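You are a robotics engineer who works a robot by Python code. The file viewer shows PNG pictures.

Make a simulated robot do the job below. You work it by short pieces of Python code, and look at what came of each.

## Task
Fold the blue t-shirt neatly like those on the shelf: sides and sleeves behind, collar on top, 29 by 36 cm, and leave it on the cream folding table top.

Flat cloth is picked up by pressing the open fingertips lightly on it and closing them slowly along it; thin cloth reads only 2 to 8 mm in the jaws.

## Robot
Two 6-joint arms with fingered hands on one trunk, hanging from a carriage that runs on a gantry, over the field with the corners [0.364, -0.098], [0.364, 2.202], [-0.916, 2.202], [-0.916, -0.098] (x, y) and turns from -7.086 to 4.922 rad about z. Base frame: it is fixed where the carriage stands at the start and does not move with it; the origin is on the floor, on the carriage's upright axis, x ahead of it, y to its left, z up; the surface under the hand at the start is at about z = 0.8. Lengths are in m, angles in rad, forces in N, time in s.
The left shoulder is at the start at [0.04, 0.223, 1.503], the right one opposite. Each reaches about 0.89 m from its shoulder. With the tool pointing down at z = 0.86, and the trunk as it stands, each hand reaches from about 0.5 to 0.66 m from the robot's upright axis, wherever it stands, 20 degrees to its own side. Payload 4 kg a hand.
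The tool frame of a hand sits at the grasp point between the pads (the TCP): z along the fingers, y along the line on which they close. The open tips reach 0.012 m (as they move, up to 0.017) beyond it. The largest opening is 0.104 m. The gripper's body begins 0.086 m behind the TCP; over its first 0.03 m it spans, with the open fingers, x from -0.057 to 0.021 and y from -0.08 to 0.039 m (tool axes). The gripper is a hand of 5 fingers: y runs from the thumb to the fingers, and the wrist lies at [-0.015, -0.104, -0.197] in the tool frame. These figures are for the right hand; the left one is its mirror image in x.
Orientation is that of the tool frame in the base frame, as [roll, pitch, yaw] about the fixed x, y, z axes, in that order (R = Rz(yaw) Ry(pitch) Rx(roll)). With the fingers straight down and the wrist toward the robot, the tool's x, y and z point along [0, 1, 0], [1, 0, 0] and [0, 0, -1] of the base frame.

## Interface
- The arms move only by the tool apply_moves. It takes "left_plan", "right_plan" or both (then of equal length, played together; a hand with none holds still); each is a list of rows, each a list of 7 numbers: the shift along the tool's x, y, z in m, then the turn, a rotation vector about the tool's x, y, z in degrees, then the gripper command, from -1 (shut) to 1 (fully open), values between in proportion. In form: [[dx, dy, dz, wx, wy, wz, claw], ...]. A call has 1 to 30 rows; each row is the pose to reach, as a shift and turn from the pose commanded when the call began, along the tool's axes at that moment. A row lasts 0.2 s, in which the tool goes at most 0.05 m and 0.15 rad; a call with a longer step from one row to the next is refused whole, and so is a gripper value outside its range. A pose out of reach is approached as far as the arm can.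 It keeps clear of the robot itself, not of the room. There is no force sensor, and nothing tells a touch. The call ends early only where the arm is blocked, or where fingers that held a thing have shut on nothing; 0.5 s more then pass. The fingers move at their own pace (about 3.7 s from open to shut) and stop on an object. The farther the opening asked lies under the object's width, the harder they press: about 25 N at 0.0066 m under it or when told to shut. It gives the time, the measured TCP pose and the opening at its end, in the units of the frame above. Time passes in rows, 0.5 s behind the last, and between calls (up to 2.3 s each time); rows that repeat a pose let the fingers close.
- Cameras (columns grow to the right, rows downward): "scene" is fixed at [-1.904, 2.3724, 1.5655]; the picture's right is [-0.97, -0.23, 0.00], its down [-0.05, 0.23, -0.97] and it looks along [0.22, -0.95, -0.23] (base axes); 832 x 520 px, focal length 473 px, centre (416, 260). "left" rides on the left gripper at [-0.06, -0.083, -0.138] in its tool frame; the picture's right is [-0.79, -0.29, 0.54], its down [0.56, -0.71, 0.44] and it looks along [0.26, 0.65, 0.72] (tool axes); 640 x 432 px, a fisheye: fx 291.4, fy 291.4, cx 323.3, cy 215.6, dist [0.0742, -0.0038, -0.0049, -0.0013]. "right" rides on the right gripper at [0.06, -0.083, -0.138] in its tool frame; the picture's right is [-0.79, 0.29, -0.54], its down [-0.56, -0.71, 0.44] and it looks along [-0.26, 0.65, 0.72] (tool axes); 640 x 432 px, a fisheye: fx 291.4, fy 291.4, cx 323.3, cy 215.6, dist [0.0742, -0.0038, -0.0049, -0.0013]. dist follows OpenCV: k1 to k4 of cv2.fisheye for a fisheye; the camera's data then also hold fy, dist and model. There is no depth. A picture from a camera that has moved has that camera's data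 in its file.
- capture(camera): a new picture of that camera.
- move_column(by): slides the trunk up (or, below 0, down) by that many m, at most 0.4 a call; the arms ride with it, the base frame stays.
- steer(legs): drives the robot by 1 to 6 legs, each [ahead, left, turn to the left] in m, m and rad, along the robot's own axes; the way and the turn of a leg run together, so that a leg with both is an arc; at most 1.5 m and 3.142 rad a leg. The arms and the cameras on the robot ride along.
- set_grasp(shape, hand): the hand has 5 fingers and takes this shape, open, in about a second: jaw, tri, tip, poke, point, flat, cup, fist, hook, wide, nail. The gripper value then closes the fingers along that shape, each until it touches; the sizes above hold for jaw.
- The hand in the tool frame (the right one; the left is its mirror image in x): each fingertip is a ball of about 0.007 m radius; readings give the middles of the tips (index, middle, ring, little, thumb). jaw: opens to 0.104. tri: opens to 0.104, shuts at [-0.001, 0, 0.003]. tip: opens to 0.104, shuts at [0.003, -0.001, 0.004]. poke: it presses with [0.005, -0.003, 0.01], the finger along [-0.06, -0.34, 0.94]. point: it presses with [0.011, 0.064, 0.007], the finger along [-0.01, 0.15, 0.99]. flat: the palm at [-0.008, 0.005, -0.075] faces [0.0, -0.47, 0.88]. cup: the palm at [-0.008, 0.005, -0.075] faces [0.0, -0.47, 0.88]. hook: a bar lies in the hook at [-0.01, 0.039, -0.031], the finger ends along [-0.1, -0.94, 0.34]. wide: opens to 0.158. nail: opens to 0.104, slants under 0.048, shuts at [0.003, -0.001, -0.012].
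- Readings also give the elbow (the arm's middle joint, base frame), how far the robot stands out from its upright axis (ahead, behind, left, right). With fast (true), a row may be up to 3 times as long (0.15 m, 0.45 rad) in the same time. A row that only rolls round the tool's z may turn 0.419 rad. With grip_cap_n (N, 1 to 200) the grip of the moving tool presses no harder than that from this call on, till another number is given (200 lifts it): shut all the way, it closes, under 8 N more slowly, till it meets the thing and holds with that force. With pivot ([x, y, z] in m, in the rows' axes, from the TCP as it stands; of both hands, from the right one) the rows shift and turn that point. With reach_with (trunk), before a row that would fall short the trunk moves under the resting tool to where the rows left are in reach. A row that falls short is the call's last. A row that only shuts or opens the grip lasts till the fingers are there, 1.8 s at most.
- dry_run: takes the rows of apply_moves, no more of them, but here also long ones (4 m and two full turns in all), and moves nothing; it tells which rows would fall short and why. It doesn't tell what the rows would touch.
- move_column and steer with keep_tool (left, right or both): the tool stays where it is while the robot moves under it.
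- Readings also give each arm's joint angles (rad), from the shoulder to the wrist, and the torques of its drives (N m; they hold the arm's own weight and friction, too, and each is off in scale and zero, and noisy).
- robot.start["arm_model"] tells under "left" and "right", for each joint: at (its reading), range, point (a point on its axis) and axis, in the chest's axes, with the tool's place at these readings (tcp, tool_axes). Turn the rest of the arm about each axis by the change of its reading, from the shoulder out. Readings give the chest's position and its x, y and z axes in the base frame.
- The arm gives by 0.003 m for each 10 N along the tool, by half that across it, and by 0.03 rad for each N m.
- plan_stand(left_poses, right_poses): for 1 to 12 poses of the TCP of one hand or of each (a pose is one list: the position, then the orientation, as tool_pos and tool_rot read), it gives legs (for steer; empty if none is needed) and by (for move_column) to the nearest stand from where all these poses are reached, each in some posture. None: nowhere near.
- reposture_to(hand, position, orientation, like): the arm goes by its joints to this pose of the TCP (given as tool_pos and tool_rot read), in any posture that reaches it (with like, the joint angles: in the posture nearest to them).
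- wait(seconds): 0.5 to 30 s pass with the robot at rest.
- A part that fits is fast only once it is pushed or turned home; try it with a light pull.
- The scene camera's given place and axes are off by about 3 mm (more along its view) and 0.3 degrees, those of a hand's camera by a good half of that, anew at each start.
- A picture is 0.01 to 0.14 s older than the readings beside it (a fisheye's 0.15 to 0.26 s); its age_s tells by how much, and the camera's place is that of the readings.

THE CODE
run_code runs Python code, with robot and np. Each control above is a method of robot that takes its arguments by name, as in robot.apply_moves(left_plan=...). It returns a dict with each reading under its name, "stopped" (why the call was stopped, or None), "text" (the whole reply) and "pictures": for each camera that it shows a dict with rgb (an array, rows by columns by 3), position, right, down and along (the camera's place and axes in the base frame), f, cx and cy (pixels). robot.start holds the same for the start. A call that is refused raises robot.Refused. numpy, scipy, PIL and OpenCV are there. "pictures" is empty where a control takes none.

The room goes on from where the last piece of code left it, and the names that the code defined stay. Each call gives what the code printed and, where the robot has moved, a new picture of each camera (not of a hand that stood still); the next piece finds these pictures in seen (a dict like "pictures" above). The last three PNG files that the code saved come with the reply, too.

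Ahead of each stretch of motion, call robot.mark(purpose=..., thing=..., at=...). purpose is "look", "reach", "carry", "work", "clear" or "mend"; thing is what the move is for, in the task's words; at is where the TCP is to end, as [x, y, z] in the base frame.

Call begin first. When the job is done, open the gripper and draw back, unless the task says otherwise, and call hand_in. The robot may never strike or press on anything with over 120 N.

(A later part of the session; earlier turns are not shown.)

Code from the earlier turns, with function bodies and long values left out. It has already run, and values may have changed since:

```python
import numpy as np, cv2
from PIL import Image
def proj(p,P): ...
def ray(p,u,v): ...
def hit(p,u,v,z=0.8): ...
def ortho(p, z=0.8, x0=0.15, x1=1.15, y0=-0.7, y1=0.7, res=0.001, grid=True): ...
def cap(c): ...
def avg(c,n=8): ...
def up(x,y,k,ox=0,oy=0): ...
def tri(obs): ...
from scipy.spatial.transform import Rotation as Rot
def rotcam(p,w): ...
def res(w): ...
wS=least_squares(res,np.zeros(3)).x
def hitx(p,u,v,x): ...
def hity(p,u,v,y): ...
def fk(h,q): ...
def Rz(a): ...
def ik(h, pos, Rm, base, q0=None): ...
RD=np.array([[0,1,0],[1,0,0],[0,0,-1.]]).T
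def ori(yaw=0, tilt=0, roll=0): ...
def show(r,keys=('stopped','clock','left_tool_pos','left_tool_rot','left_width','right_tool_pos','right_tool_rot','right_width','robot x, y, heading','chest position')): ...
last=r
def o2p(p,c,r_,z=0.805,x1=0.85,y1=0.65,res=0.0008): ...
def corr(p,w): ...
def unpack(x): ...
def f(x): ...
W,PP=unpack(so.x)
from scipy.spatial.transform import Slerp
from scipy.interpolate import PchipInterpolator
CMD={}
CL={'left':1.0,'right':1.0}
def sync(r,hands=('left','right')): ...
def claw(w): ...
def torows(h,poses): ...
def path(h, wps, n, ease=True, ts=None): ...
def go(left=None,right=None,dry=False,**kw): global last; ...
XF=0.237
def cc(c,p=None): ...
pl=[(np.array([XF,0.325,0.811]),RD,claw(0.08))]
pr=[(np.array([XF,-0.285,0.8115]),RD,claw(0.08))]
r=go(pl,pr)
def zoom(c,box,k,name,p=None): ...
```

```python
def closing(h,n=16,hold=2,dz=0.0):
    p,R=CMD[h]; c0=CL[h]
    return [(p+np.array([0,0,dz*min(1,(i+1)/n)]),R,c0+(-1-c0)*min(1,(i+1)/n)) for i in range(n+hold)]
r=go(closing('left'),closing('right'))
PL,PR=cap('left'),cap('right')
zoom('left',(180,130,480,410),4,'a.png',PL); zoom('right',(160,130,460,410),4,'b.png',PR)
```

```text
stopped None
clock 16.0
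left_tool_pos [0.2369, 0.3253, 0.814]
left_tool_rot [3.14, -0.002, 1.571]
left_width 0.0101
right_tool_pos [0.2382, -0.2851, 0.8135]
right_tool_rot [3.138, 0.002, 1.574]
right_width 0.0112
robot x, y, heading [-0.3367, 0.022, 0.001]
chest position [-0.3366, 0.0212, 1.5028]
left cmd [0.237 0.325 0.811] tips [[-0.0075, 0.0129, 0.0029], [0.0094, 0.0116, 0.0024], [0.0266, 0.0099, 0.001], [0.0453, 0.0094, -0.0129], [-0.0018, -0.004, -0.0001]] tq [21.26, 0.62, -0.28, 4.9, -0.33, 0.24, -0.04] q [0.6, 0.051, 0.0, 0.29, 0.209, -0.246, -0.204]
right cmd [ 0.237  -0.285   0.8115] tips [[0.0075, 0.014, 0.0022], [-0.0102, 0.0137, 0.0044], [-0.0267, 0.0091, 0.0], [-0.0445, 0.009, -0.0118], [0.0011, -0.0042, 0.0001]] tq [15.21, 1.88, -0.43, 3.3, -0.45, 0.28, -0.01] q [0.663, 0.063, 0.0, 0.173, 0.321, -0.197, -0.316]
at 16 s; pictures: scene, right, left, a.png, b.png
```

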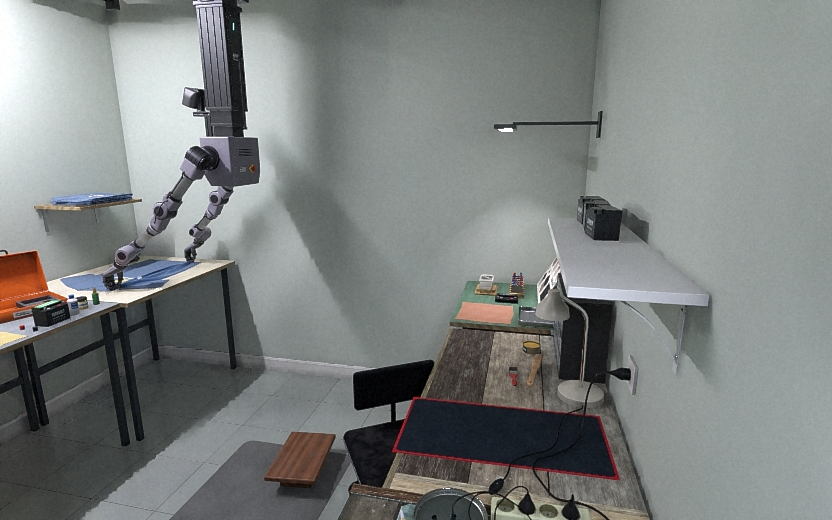

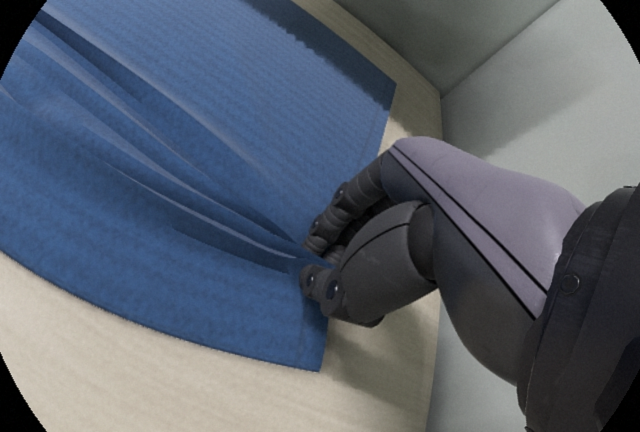

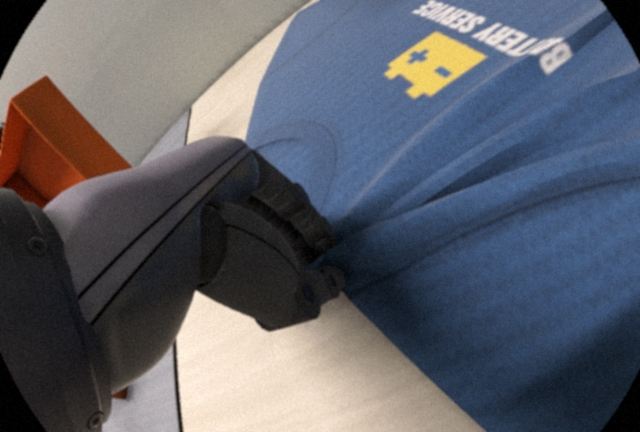

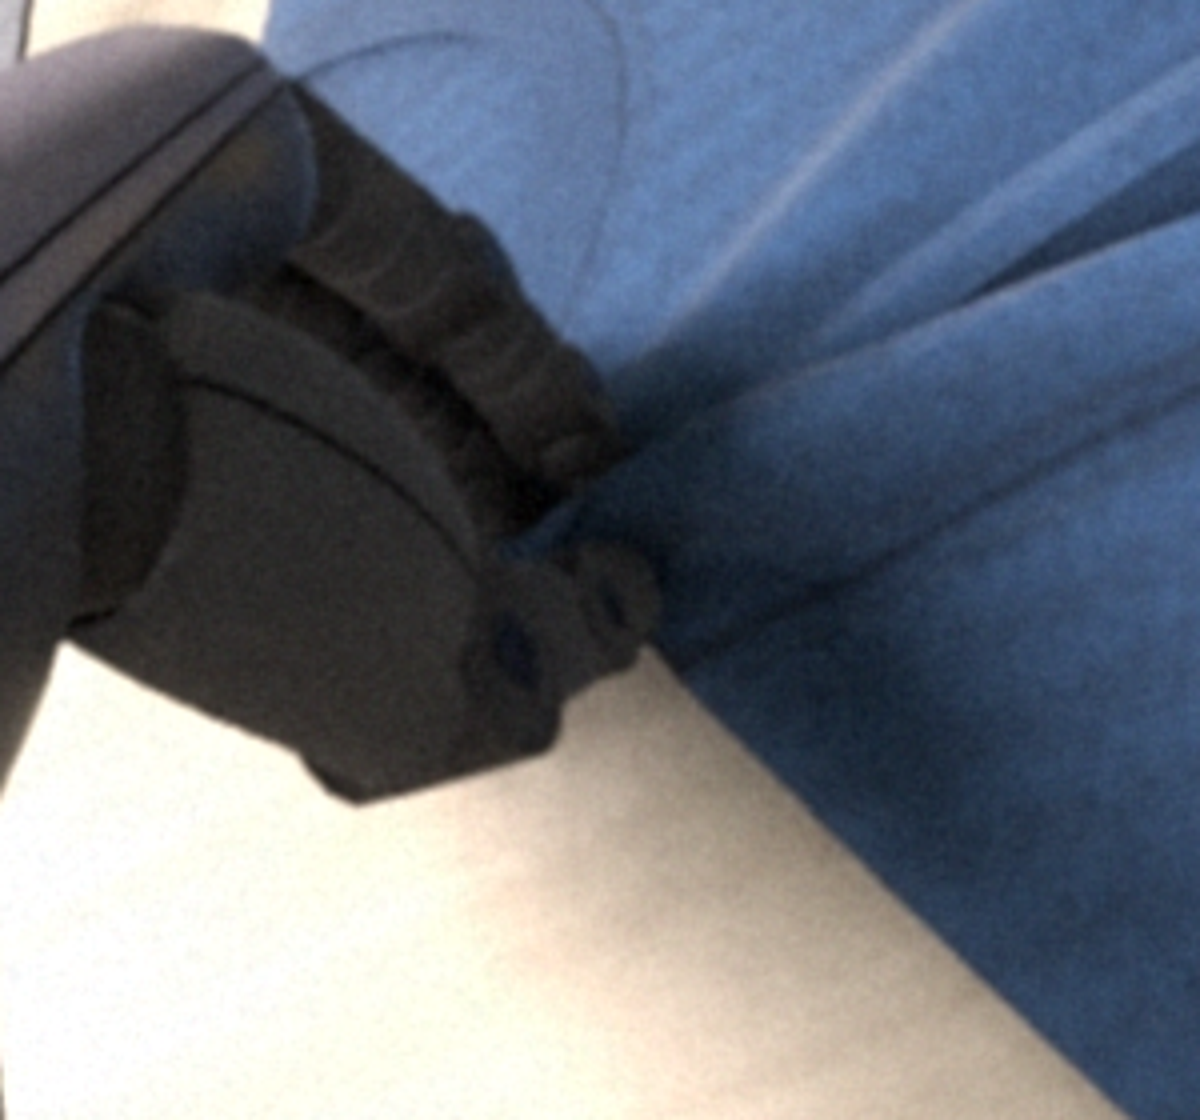

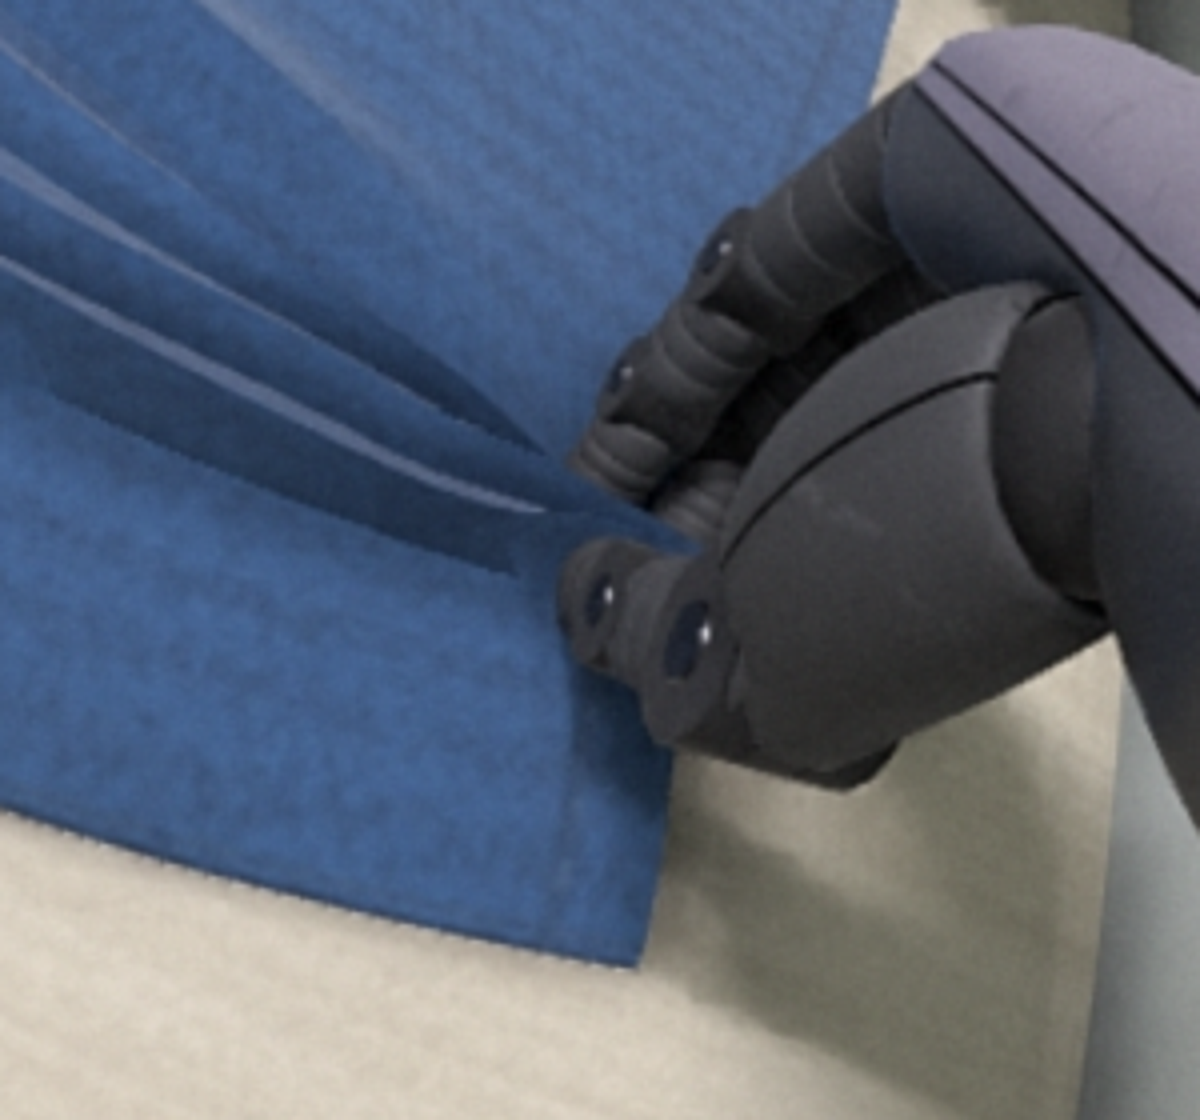

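```python
def both(pl,pr,name,z=0.8055,x0=-0.1,x1=0.8,y0=-0.45,y1=0.55,res=0.001):
    a=ortho(cc('left',pl),z,x0,x1,y0,y1,res); b=ortho(cc('right',pr),z,x0,x1,y0,y1,res)
    Image.fromarray(np.hstack([a,b])).save(name)
both(PL,PR,'a.png')
for cz in (1.503,1.60):
  for tilt in (0,20,35):
    print('chest',cz,'tilt',tilt)
    for z in (0.9,1.0,1.1,1.2,1.3):
        row=''
        for d in np.arange(0.2,0.76,0.05):
            q,e,P=ik('left',[d,0.305,z],ori(0,tilt),[0,0,0,cz]); row+=('#' if e<0.002 else '.')
        print('  ',z,row)
```

```text
chest 1.503 tilt 0
   0.9 ##########..
   1.0 ###########.
   1.1 ...#########
   1.2 ....########
   1.3 .......#####
chest 1.503 tilt 20
   0.9 ..########..
   1.0 .###########
   1.1 .###########
   1.2 .....#######
   1.3 ......######
chest 1.503 tilt 35
   0.9 ##########..
   1.0 ##..########
   1.1 ..##########
   1.2 ...#########
   1.3 .....#######
chest 1.6 tilt 0
   0.9 ########....
   1.0 ##########..
   1.1 ###########.
   1.2 ...#########
   1.3 ....########
chest 1.6 tilt 20
   0.9 ########....
   1.0 ..########..
   1.1 .###########
   1.2 .###########
   1.3 .....#######
chest 1.6 tilt 35
   0.9 #######.....
   1.0 ##########..
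   1.1 ##..########
   1.2 ..##########
   1.3 ...#########
at 16 s; pictures: a.png
```

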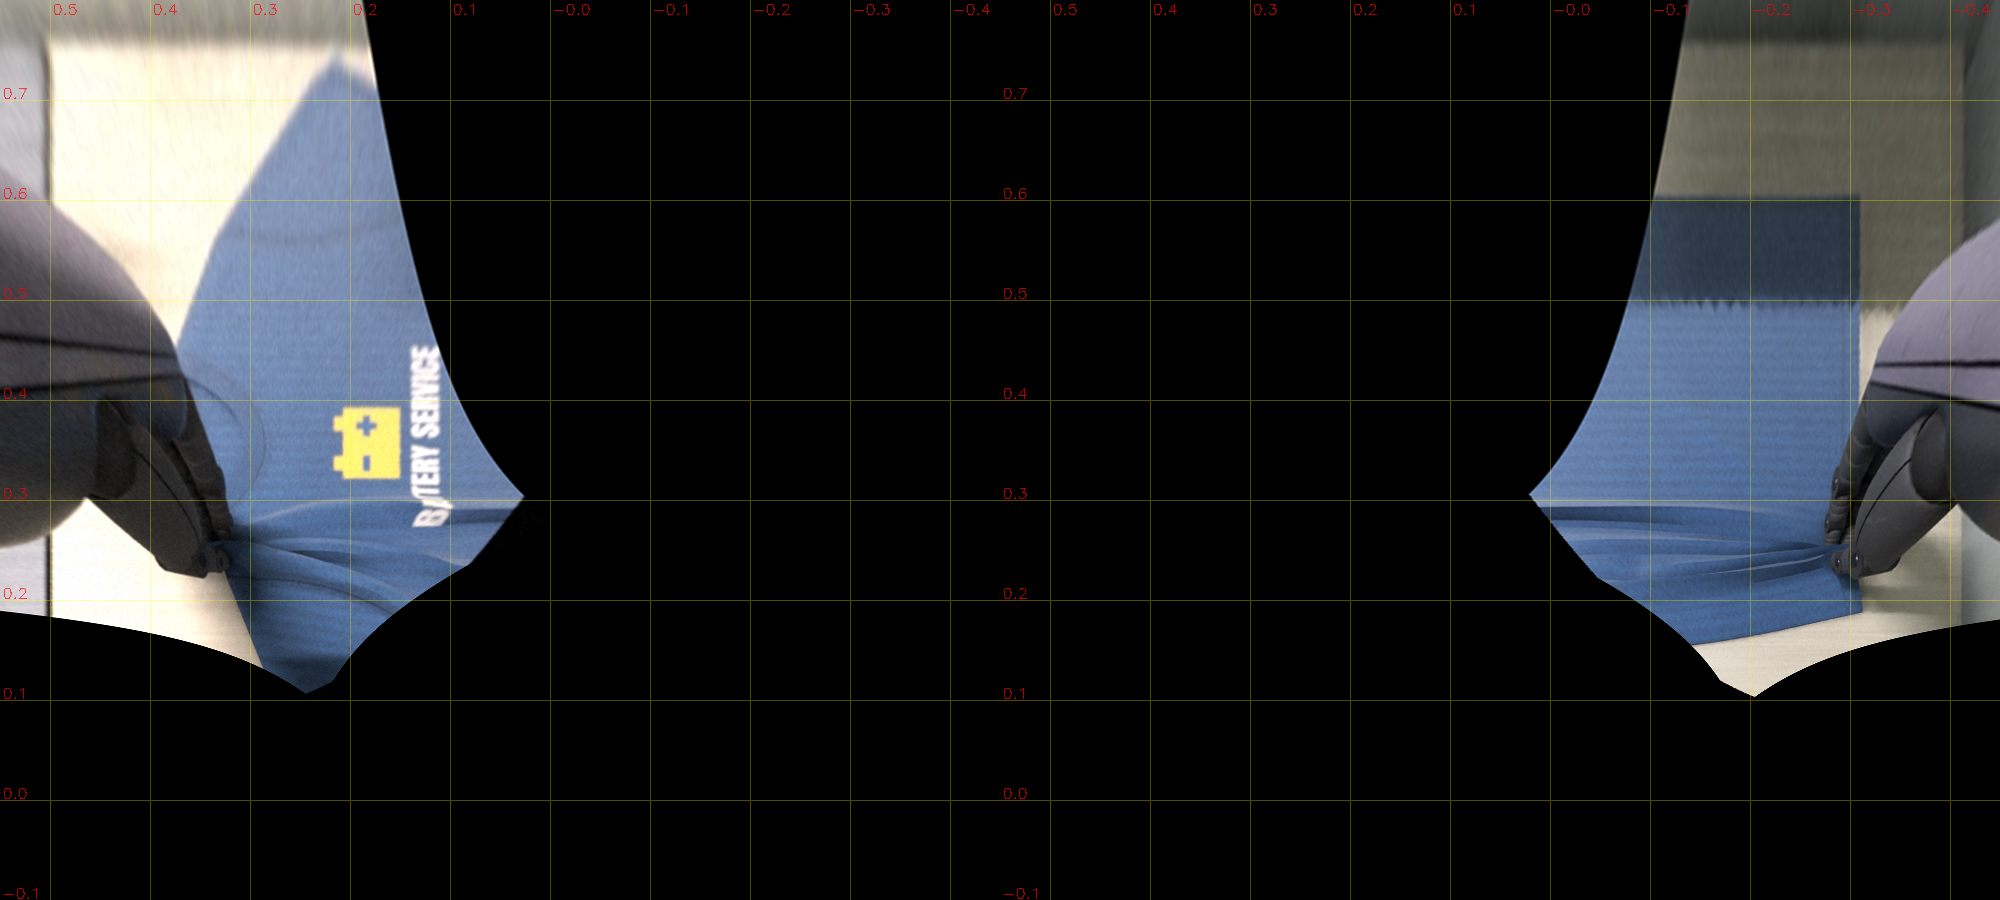

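```python
pl=path('left',[([0.232,0.327,0.90],RD,-1),([0.11,0.329,1.20],RD,-1)],14)
pr=path('right',[([0.232,-0.286,0.90],RD,-1),([0.11,-0.287,1.20],RD,-1)],14)
d=go(pl,pr,dry=True)
if 'every row is in reach' in d['text']:
    robot.mark(purpose="work",thing="blue t-shirt",at=[0.11,0.329,1.20])
    r=go(pl,pr)
    zoom('scene',(0,130,300,350),5,'a.png',cap('scene'))
```

```text
every row is in reach
left fingertips at the last pose, as now bent (base frame): [[0.122, 0.321, 1.199], [0.121, 0.338, 1.199], [0.119, 0.355, 1.201], [0.118, 0.373, 1.214], [0.105, 0.327, 1.202]]
right fingertips at the last pose, as now bent (base frame): [[0.124, -0.28, 1.197], [0.124, -0.297, 1.196], [0.119, -0.314, 1.2], [0.119, -0.332, 1.212], [0.106, -0.286, 1.2]]
stopped None
clock 19.5
left_tool_pos [0.1078, 0.3283, 1.2015]
left_tool_rot [3.14, -0.002, 1.573]
left_width 0.0097
right_tool_pos [0.1095, -0.2872, 1.1994]
right_tool_rot [3.141, 0.0, 1.574]
right_width 0.0104
robot x, y, heading [-0.3367, 0.022, 0.001]
chest position [-0.337, 0.0213, 1.5026]
left cmd [0.11  0.329 1.2  ] tips [[-0.0072, 0.0133, 0.004], [0.0094, 0.0116, 0.0024], [0.0273, 0.009, 0.0012], [0.0458, 0.0078, -0.0111], [-0.0018, -0.004, -0.0001]] tq [15.19, 2.18, -0.37, 5.66, -0.61, 0.57, 0.02] q [0.138, 0.234, 0.0, 2.33, 0.208, -1.803, 0.162]
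right cmd [ 0.11  -0.287  1.2  ] tips [[0.0062, 0.0137, 0.0039], [-0.0102, 0.0137, 0.0044], [-0.0273, 0.0085, 0.0012], [-0.0447, 0.0082, -0.0124], [0.0011, -0.0042, 0.0001]] tq [10.6, 4.76, -0.22, 5.0, -0.79, 0.68, 0.01] q [0.124, 0.267, 0.0, 2.328, 0.237, -1.785, 0.187]
at 20 s; pictures: scene, right, left, a.png
```

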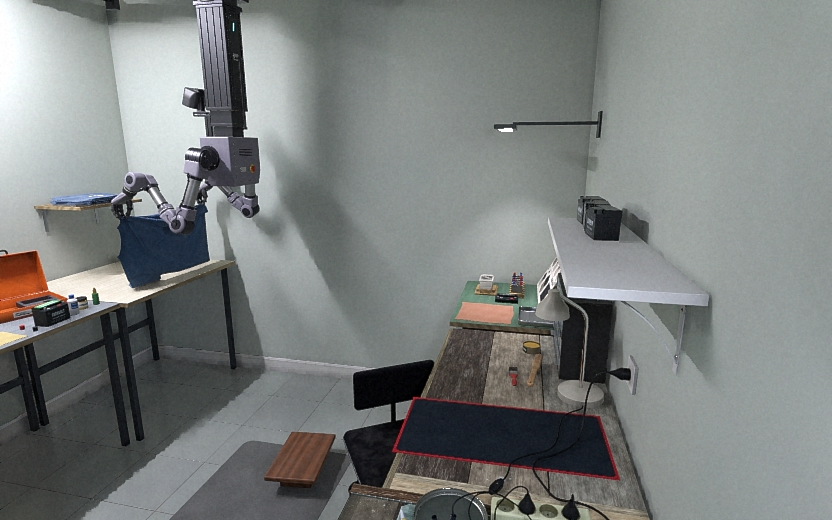

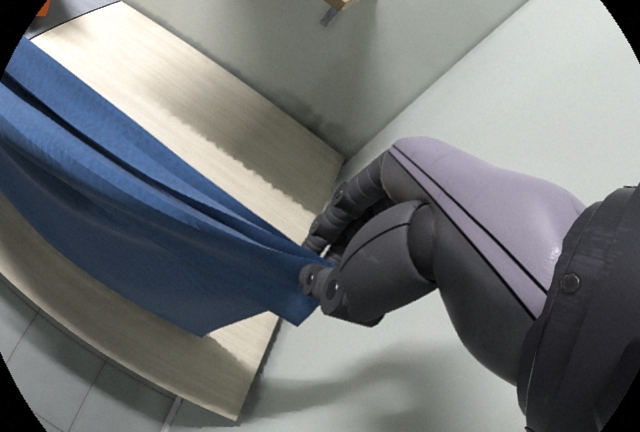

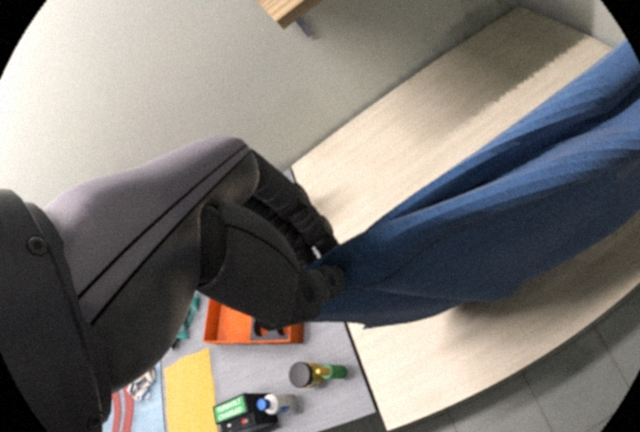

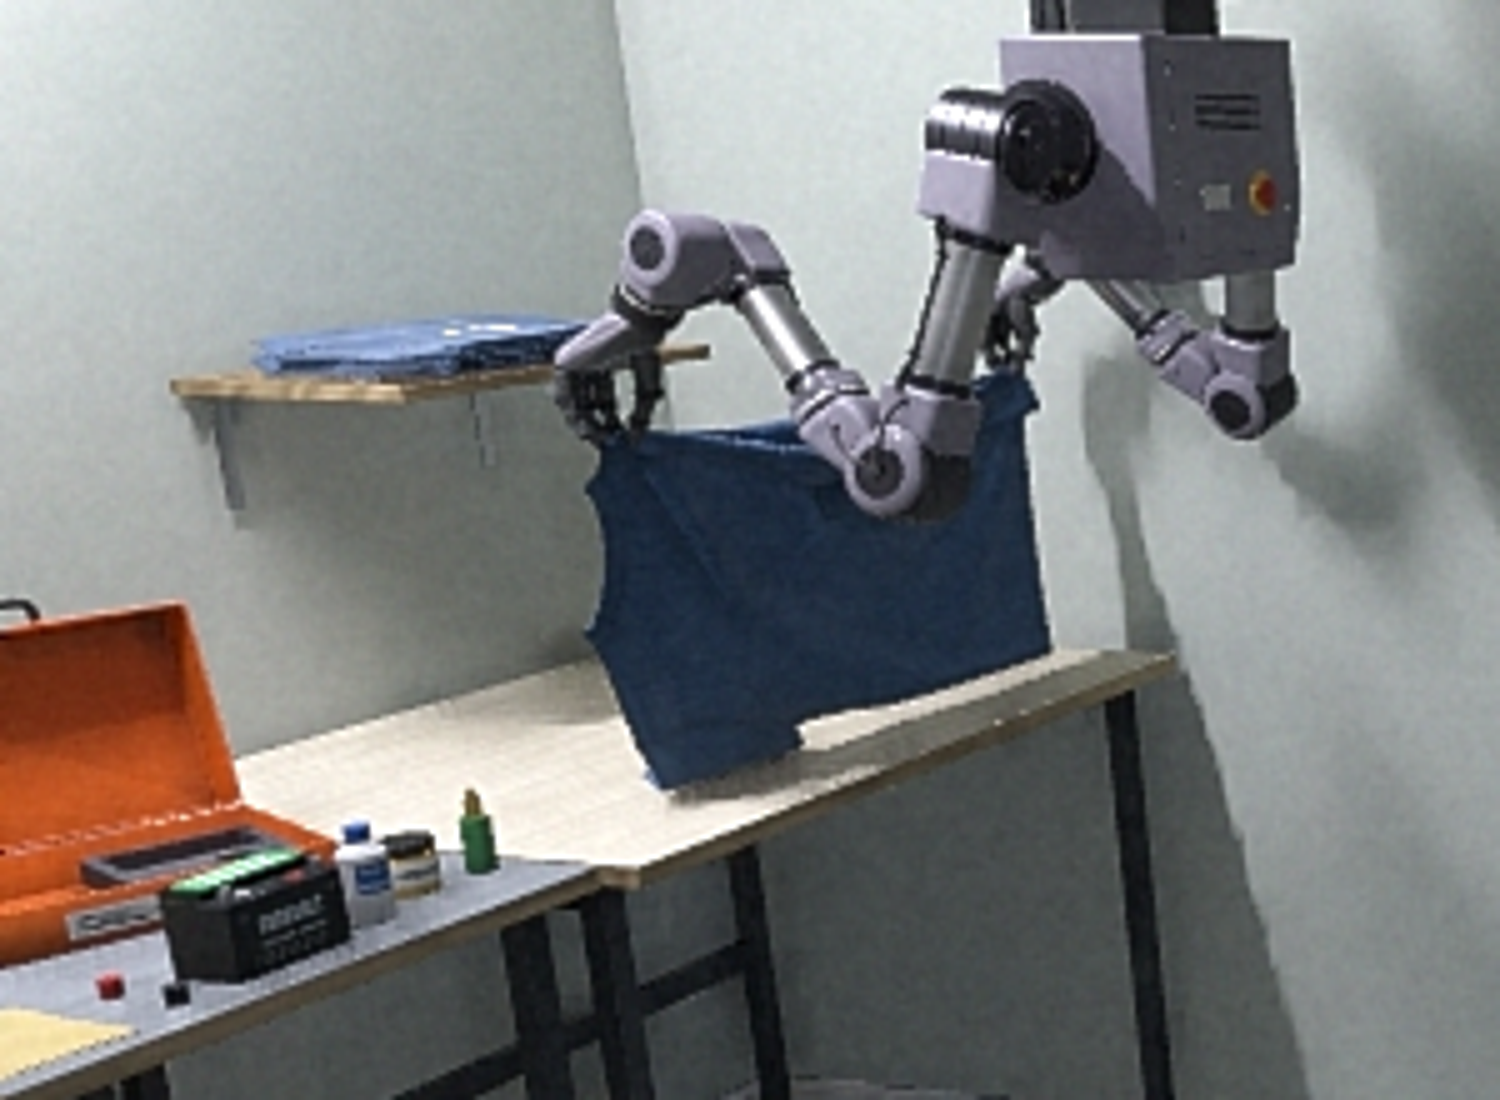

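```python
def drive(legs,**kw):
    global last
    b0=np.array(last['robot x, y, heading'])
    r=robot.steer(legs=legs,**kw); b1=np.array(r['robot x, y, heading']); last=r
    Q=Rz(b1[2]-b0[2])
    for h in('left','right'):
        if kw.get('keep_tool') in (h,'both'): continue
        p,R=CMD[h]; CMD[h]=(Q@(p-np.r_[b0[:2],0])+np.r_[b1[:2],0],Q@R)
    show(r); print('cmd',CMD['left'][0].round(4),CMD['right'][0].round(4)); return r
robot.mark(purpose="work",thing="blue t-shirt",at=[-0.14,0.379,1.20])
r=drive([[-0.25,0.05,0]])
zoom('scene',(30,130,330,350),5,'a.png',cap('scene'))
```

```text
stopped None
clock 22.6
left_tool_pos [-0.146, 0.3777, 1.2013]
left_tool_rot [-3.142, -0.002, 1.569]
left_width 0.0097
right_tool_pos [-0.1466, -0.2374, 1.1993]
right_tool_rot [3.141, 0.0, 1.572]
right_width 0.0102
robot x, y, heading [-0.5902, 0.0693, 0.003]
chest position [-0.5917, 0.0721, 1.5026]
cmd [-0.1441  0.3772  1.2   ] [-0.1429 -0.2388  1.2   ]
at 23 s; pictures: scene, right, left, a.png
```

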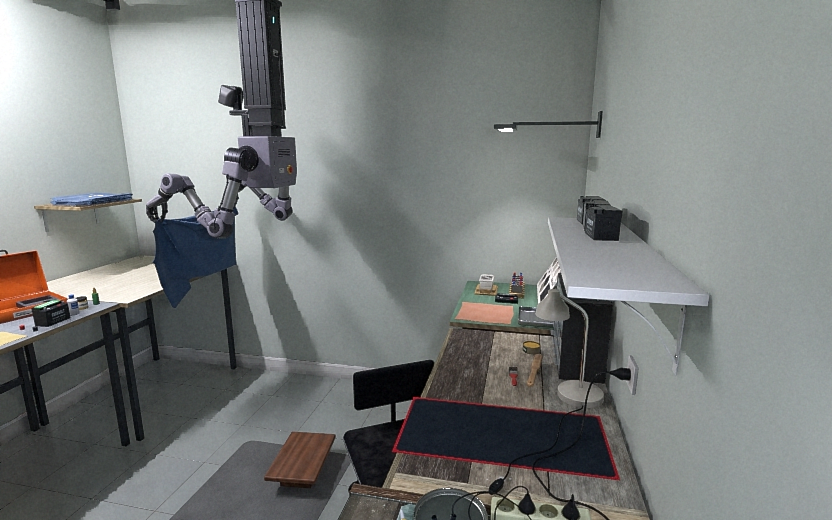

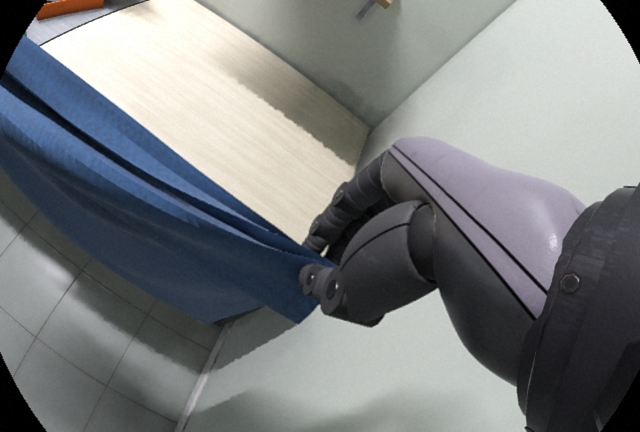

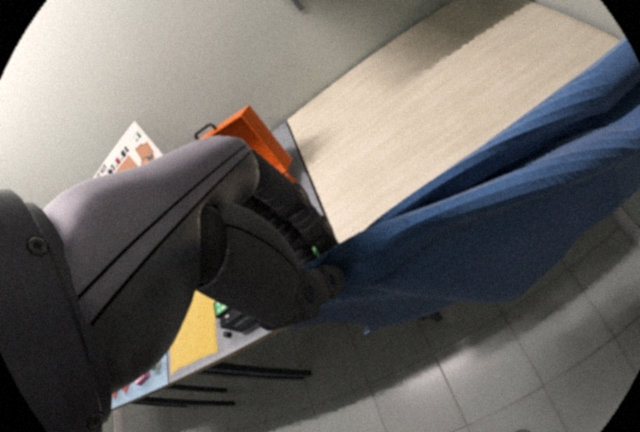

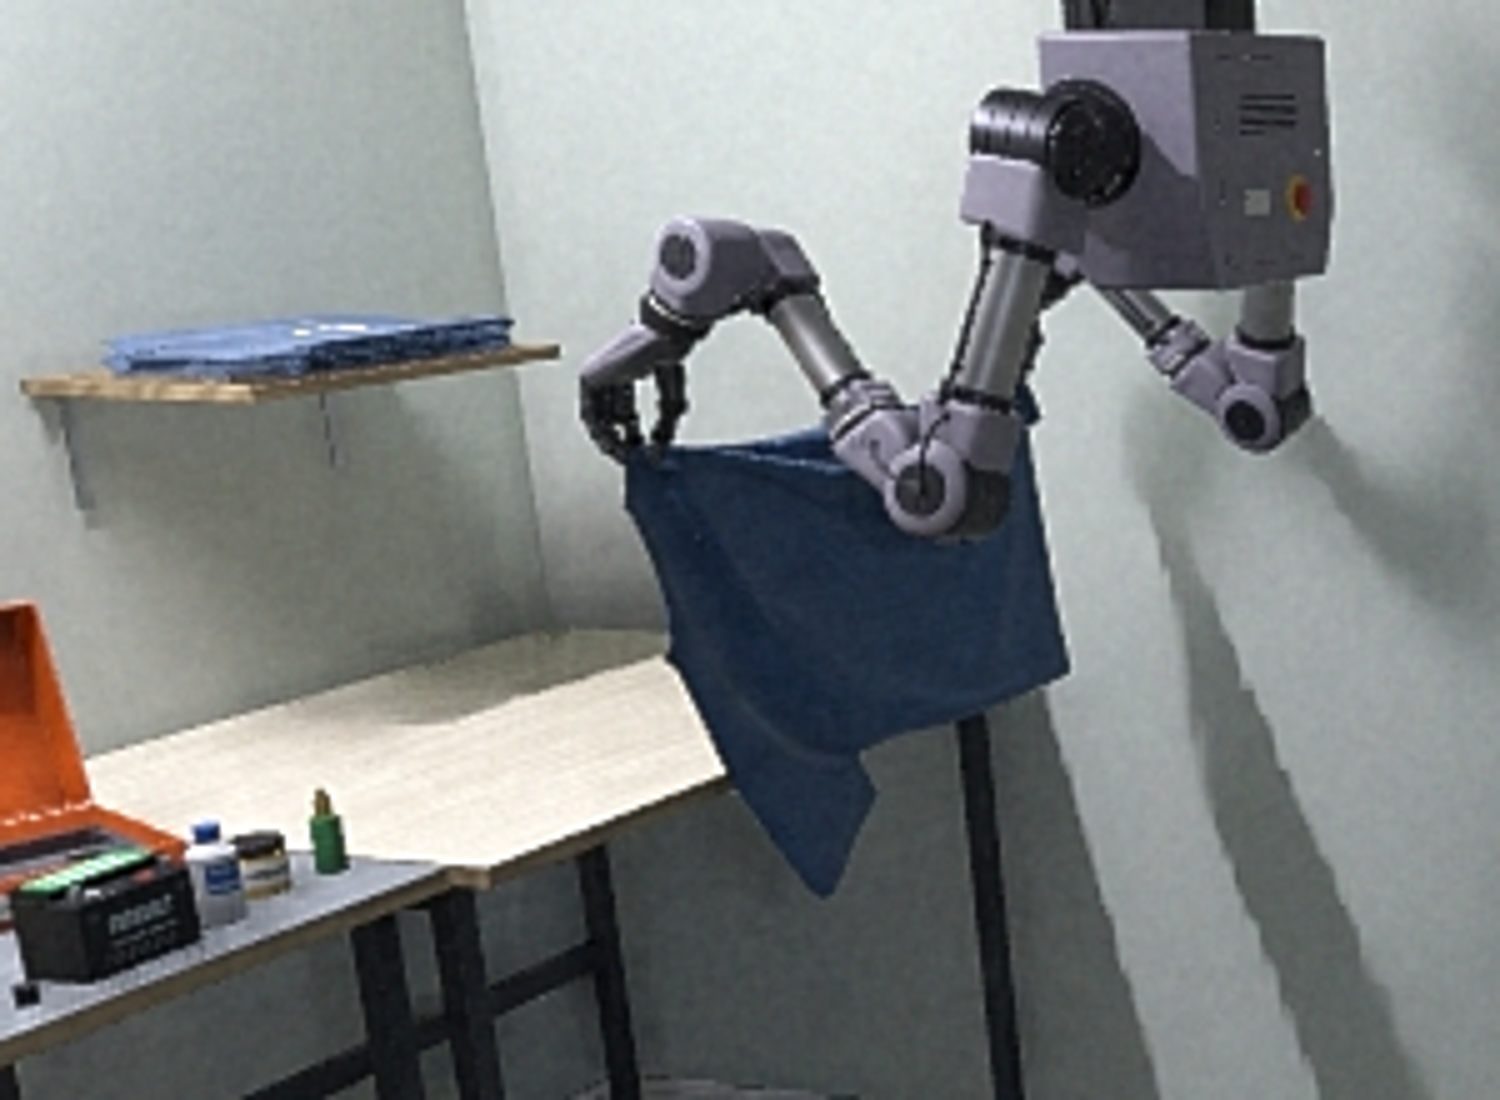

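```python
xl=-0.19
pl=path('left',[([xl,0.3775,0.91],ori(0,-15),-1)],10)
pr=path('right',[([xl,-0.2395,0.91],ori(0,-15),-1)],10)
d=go(pl,pr,dry=True)
if 'every row is in reach' in d['text']:
    robot.mark(purpose="work",thing="blue t-shirt",at=[0.48,0.3775,0.82])
    r=go(pl,pr)
    zoom('scene',(50,170,350,390),5,'a.png',cap('scene'))
```

```text
every row is in reach
left fingertips at the last pose, as now bent (base frame): [[-0.177, 0.371, 0.904], [-0.179, 0.388, 0.906], [-0.181, 0.405, 0.909], [-0.179, 0.423, 0.922], [-0.193, 0.377, 0.913]]
right fingertips at the last pose, as now bent (base frame): [[-0.179, -0.232, 0.903], [-0.179, -0.249, 0.903], [-0.184, -0.266, 0.907], [-0.181, -0.284, 0.92], [-0.195, -0.238, 0.911]]
stopped None
clock 28.6
left_tool_pos [-0.1893, 0.3777, 0.9119]
left_tool_rot [-2.885, 0.002, 1.564]
left_width 0.0095
right_tool_pos [-0.1921, -0.2383, 0.9102]
right_tool_rot [-2.881, 0.0, 1.573]
right_width 0.0078
robot x, y, heading [-0.5905, 0.0691, 0.003]
chest position [-0.5908, 0.0716, 1.5026]
left cmd [-0.19    0.3775  0.91  ] tips [[-0.0064, 0.0138, 0.0036], [0.0094, 0.0116, 0.0024], [0.0273, 0.009, 0.0012], [0.0458, 0.0078, -0.0111], [-0.0018, -0.004, -0.0001]] tq [10.83, 1.4, -0.25, 7.63, -0.98, 0.54, 0.08] q [-0.086, 0.103, 0.0, 1.656, 0.105, -1.182, 0.003]
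right cmd [-0.19   -0.2395  0.91  ] tips [[0.0069, 0.0134, 0.0042], [-0.01, 0.0134, 0.0039], [-0.0255, 0.0073, 0.001], [-0.0447, 0.0082, -0.0124], [0.0009, -0.005, 0.0015]] tq [7.73, 3.32, -0.38, 7.08, -1.13, 0.6, 0.04] q [-0.091, 0.113, 0.0, 1.656, 0.108, -1.178, 0.009]
at 29 s; pictures: scene, right, left, a.png
```

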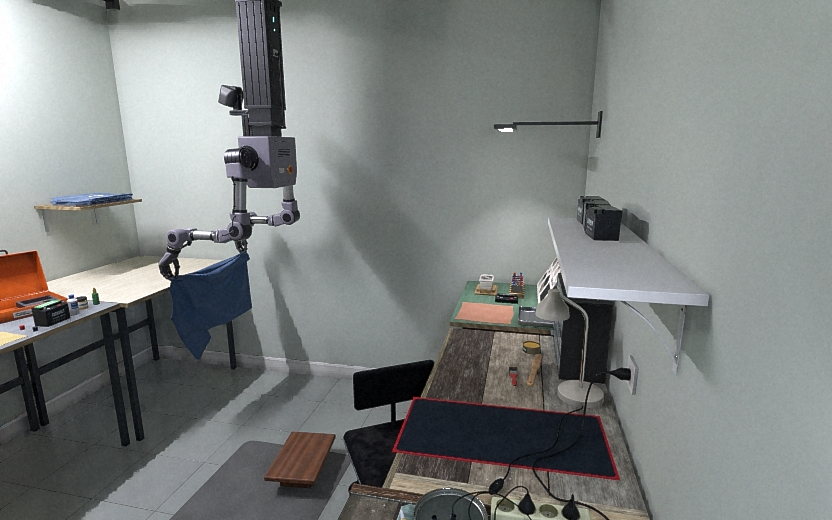

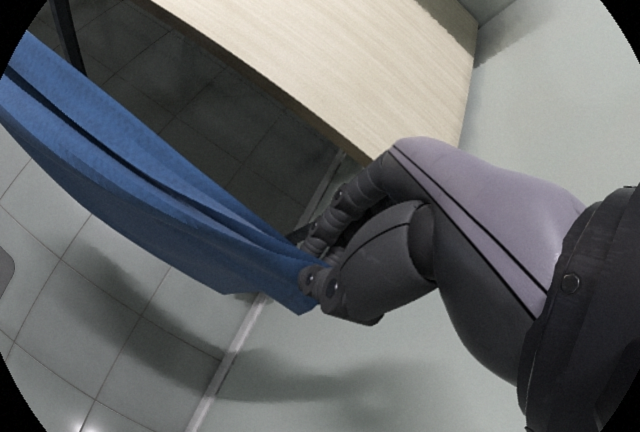

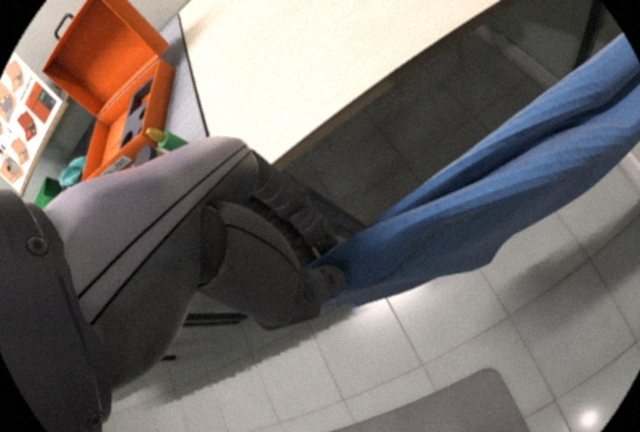

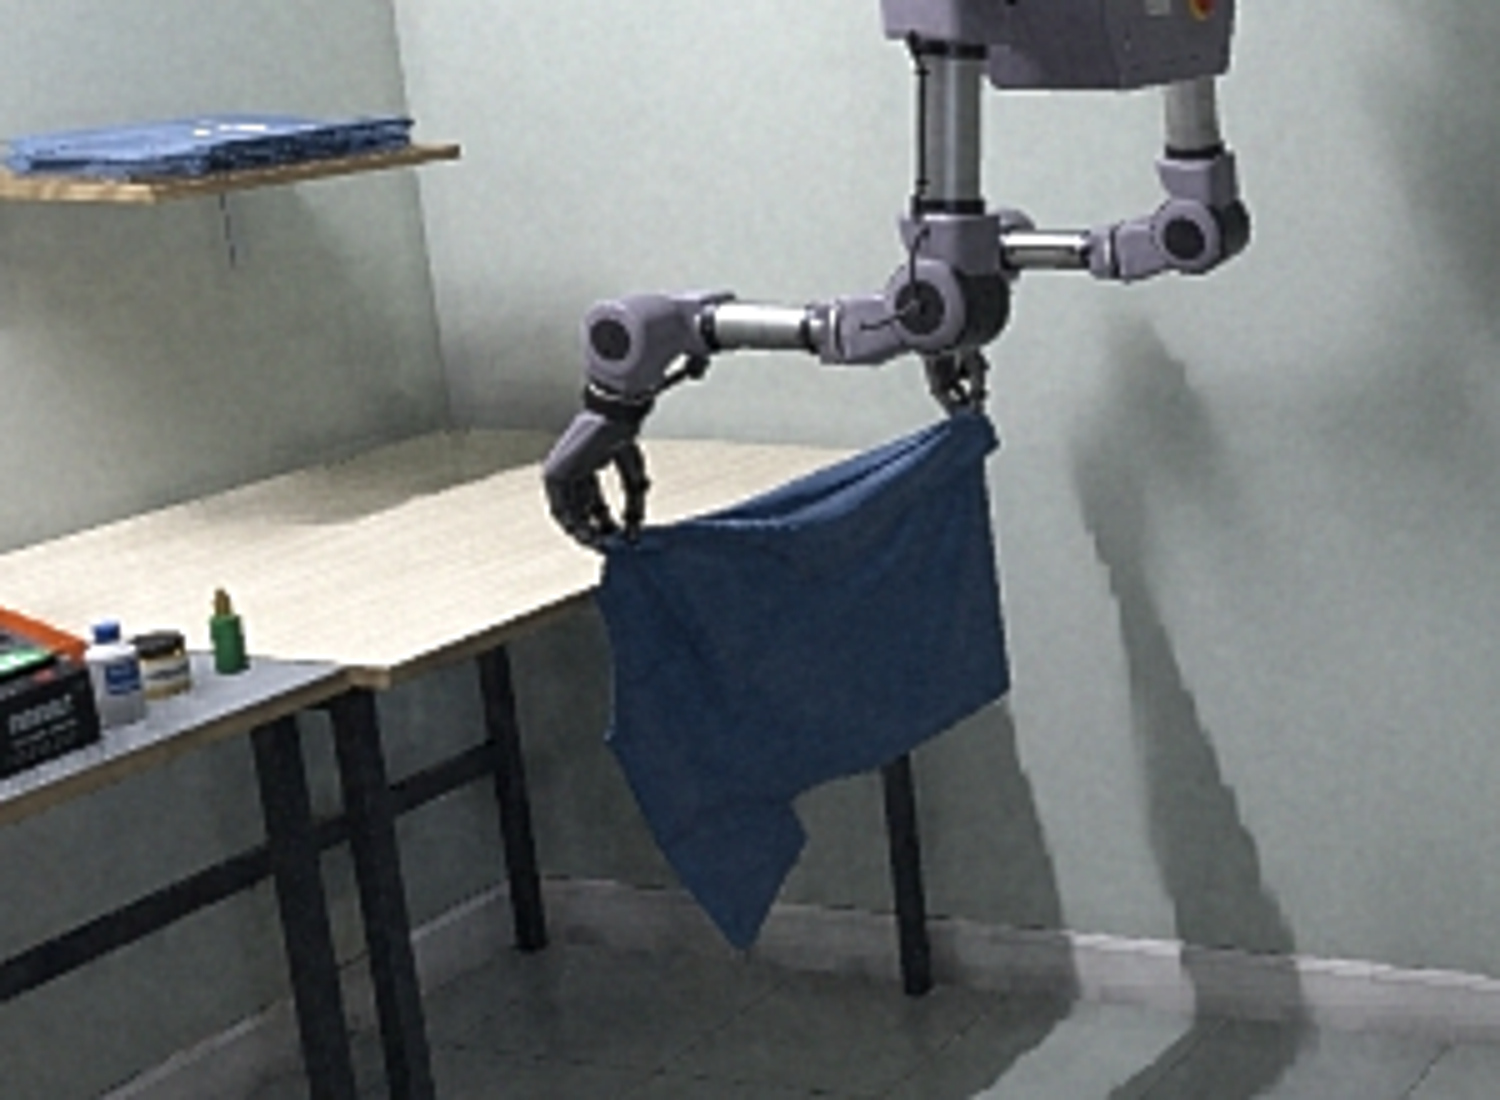

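```python
r=drive([[0.645,-0.002,0]])
zoom('scene',(0,170,300,350),5,'a.png',cap('scene'))
both(cap('left'),cap('right'),'b.png')
```

```text
stopped None
clock 32.9
left_tool_pos [0.4553, 0.3734, 0.912]
left_tool_rot [-2.885, 0.0, 1.56]
left_width 0.0094
right_tool_pos [0.4504, -0.2431, 0.9105]
right_tool_rot [-2.882, 0.002, 1.568]
right_width 0.0077
robot x, y, heading [0.0522, 0.068, -0.005]
chest position [0.0525, 0.0689, 1.5026]
cmd [0.4552 0.3732 0.91  ] [ 0.4502 -0.2438  0.91  ]
at 33 s; pictures: scene, right, left, a.png, b.png
```

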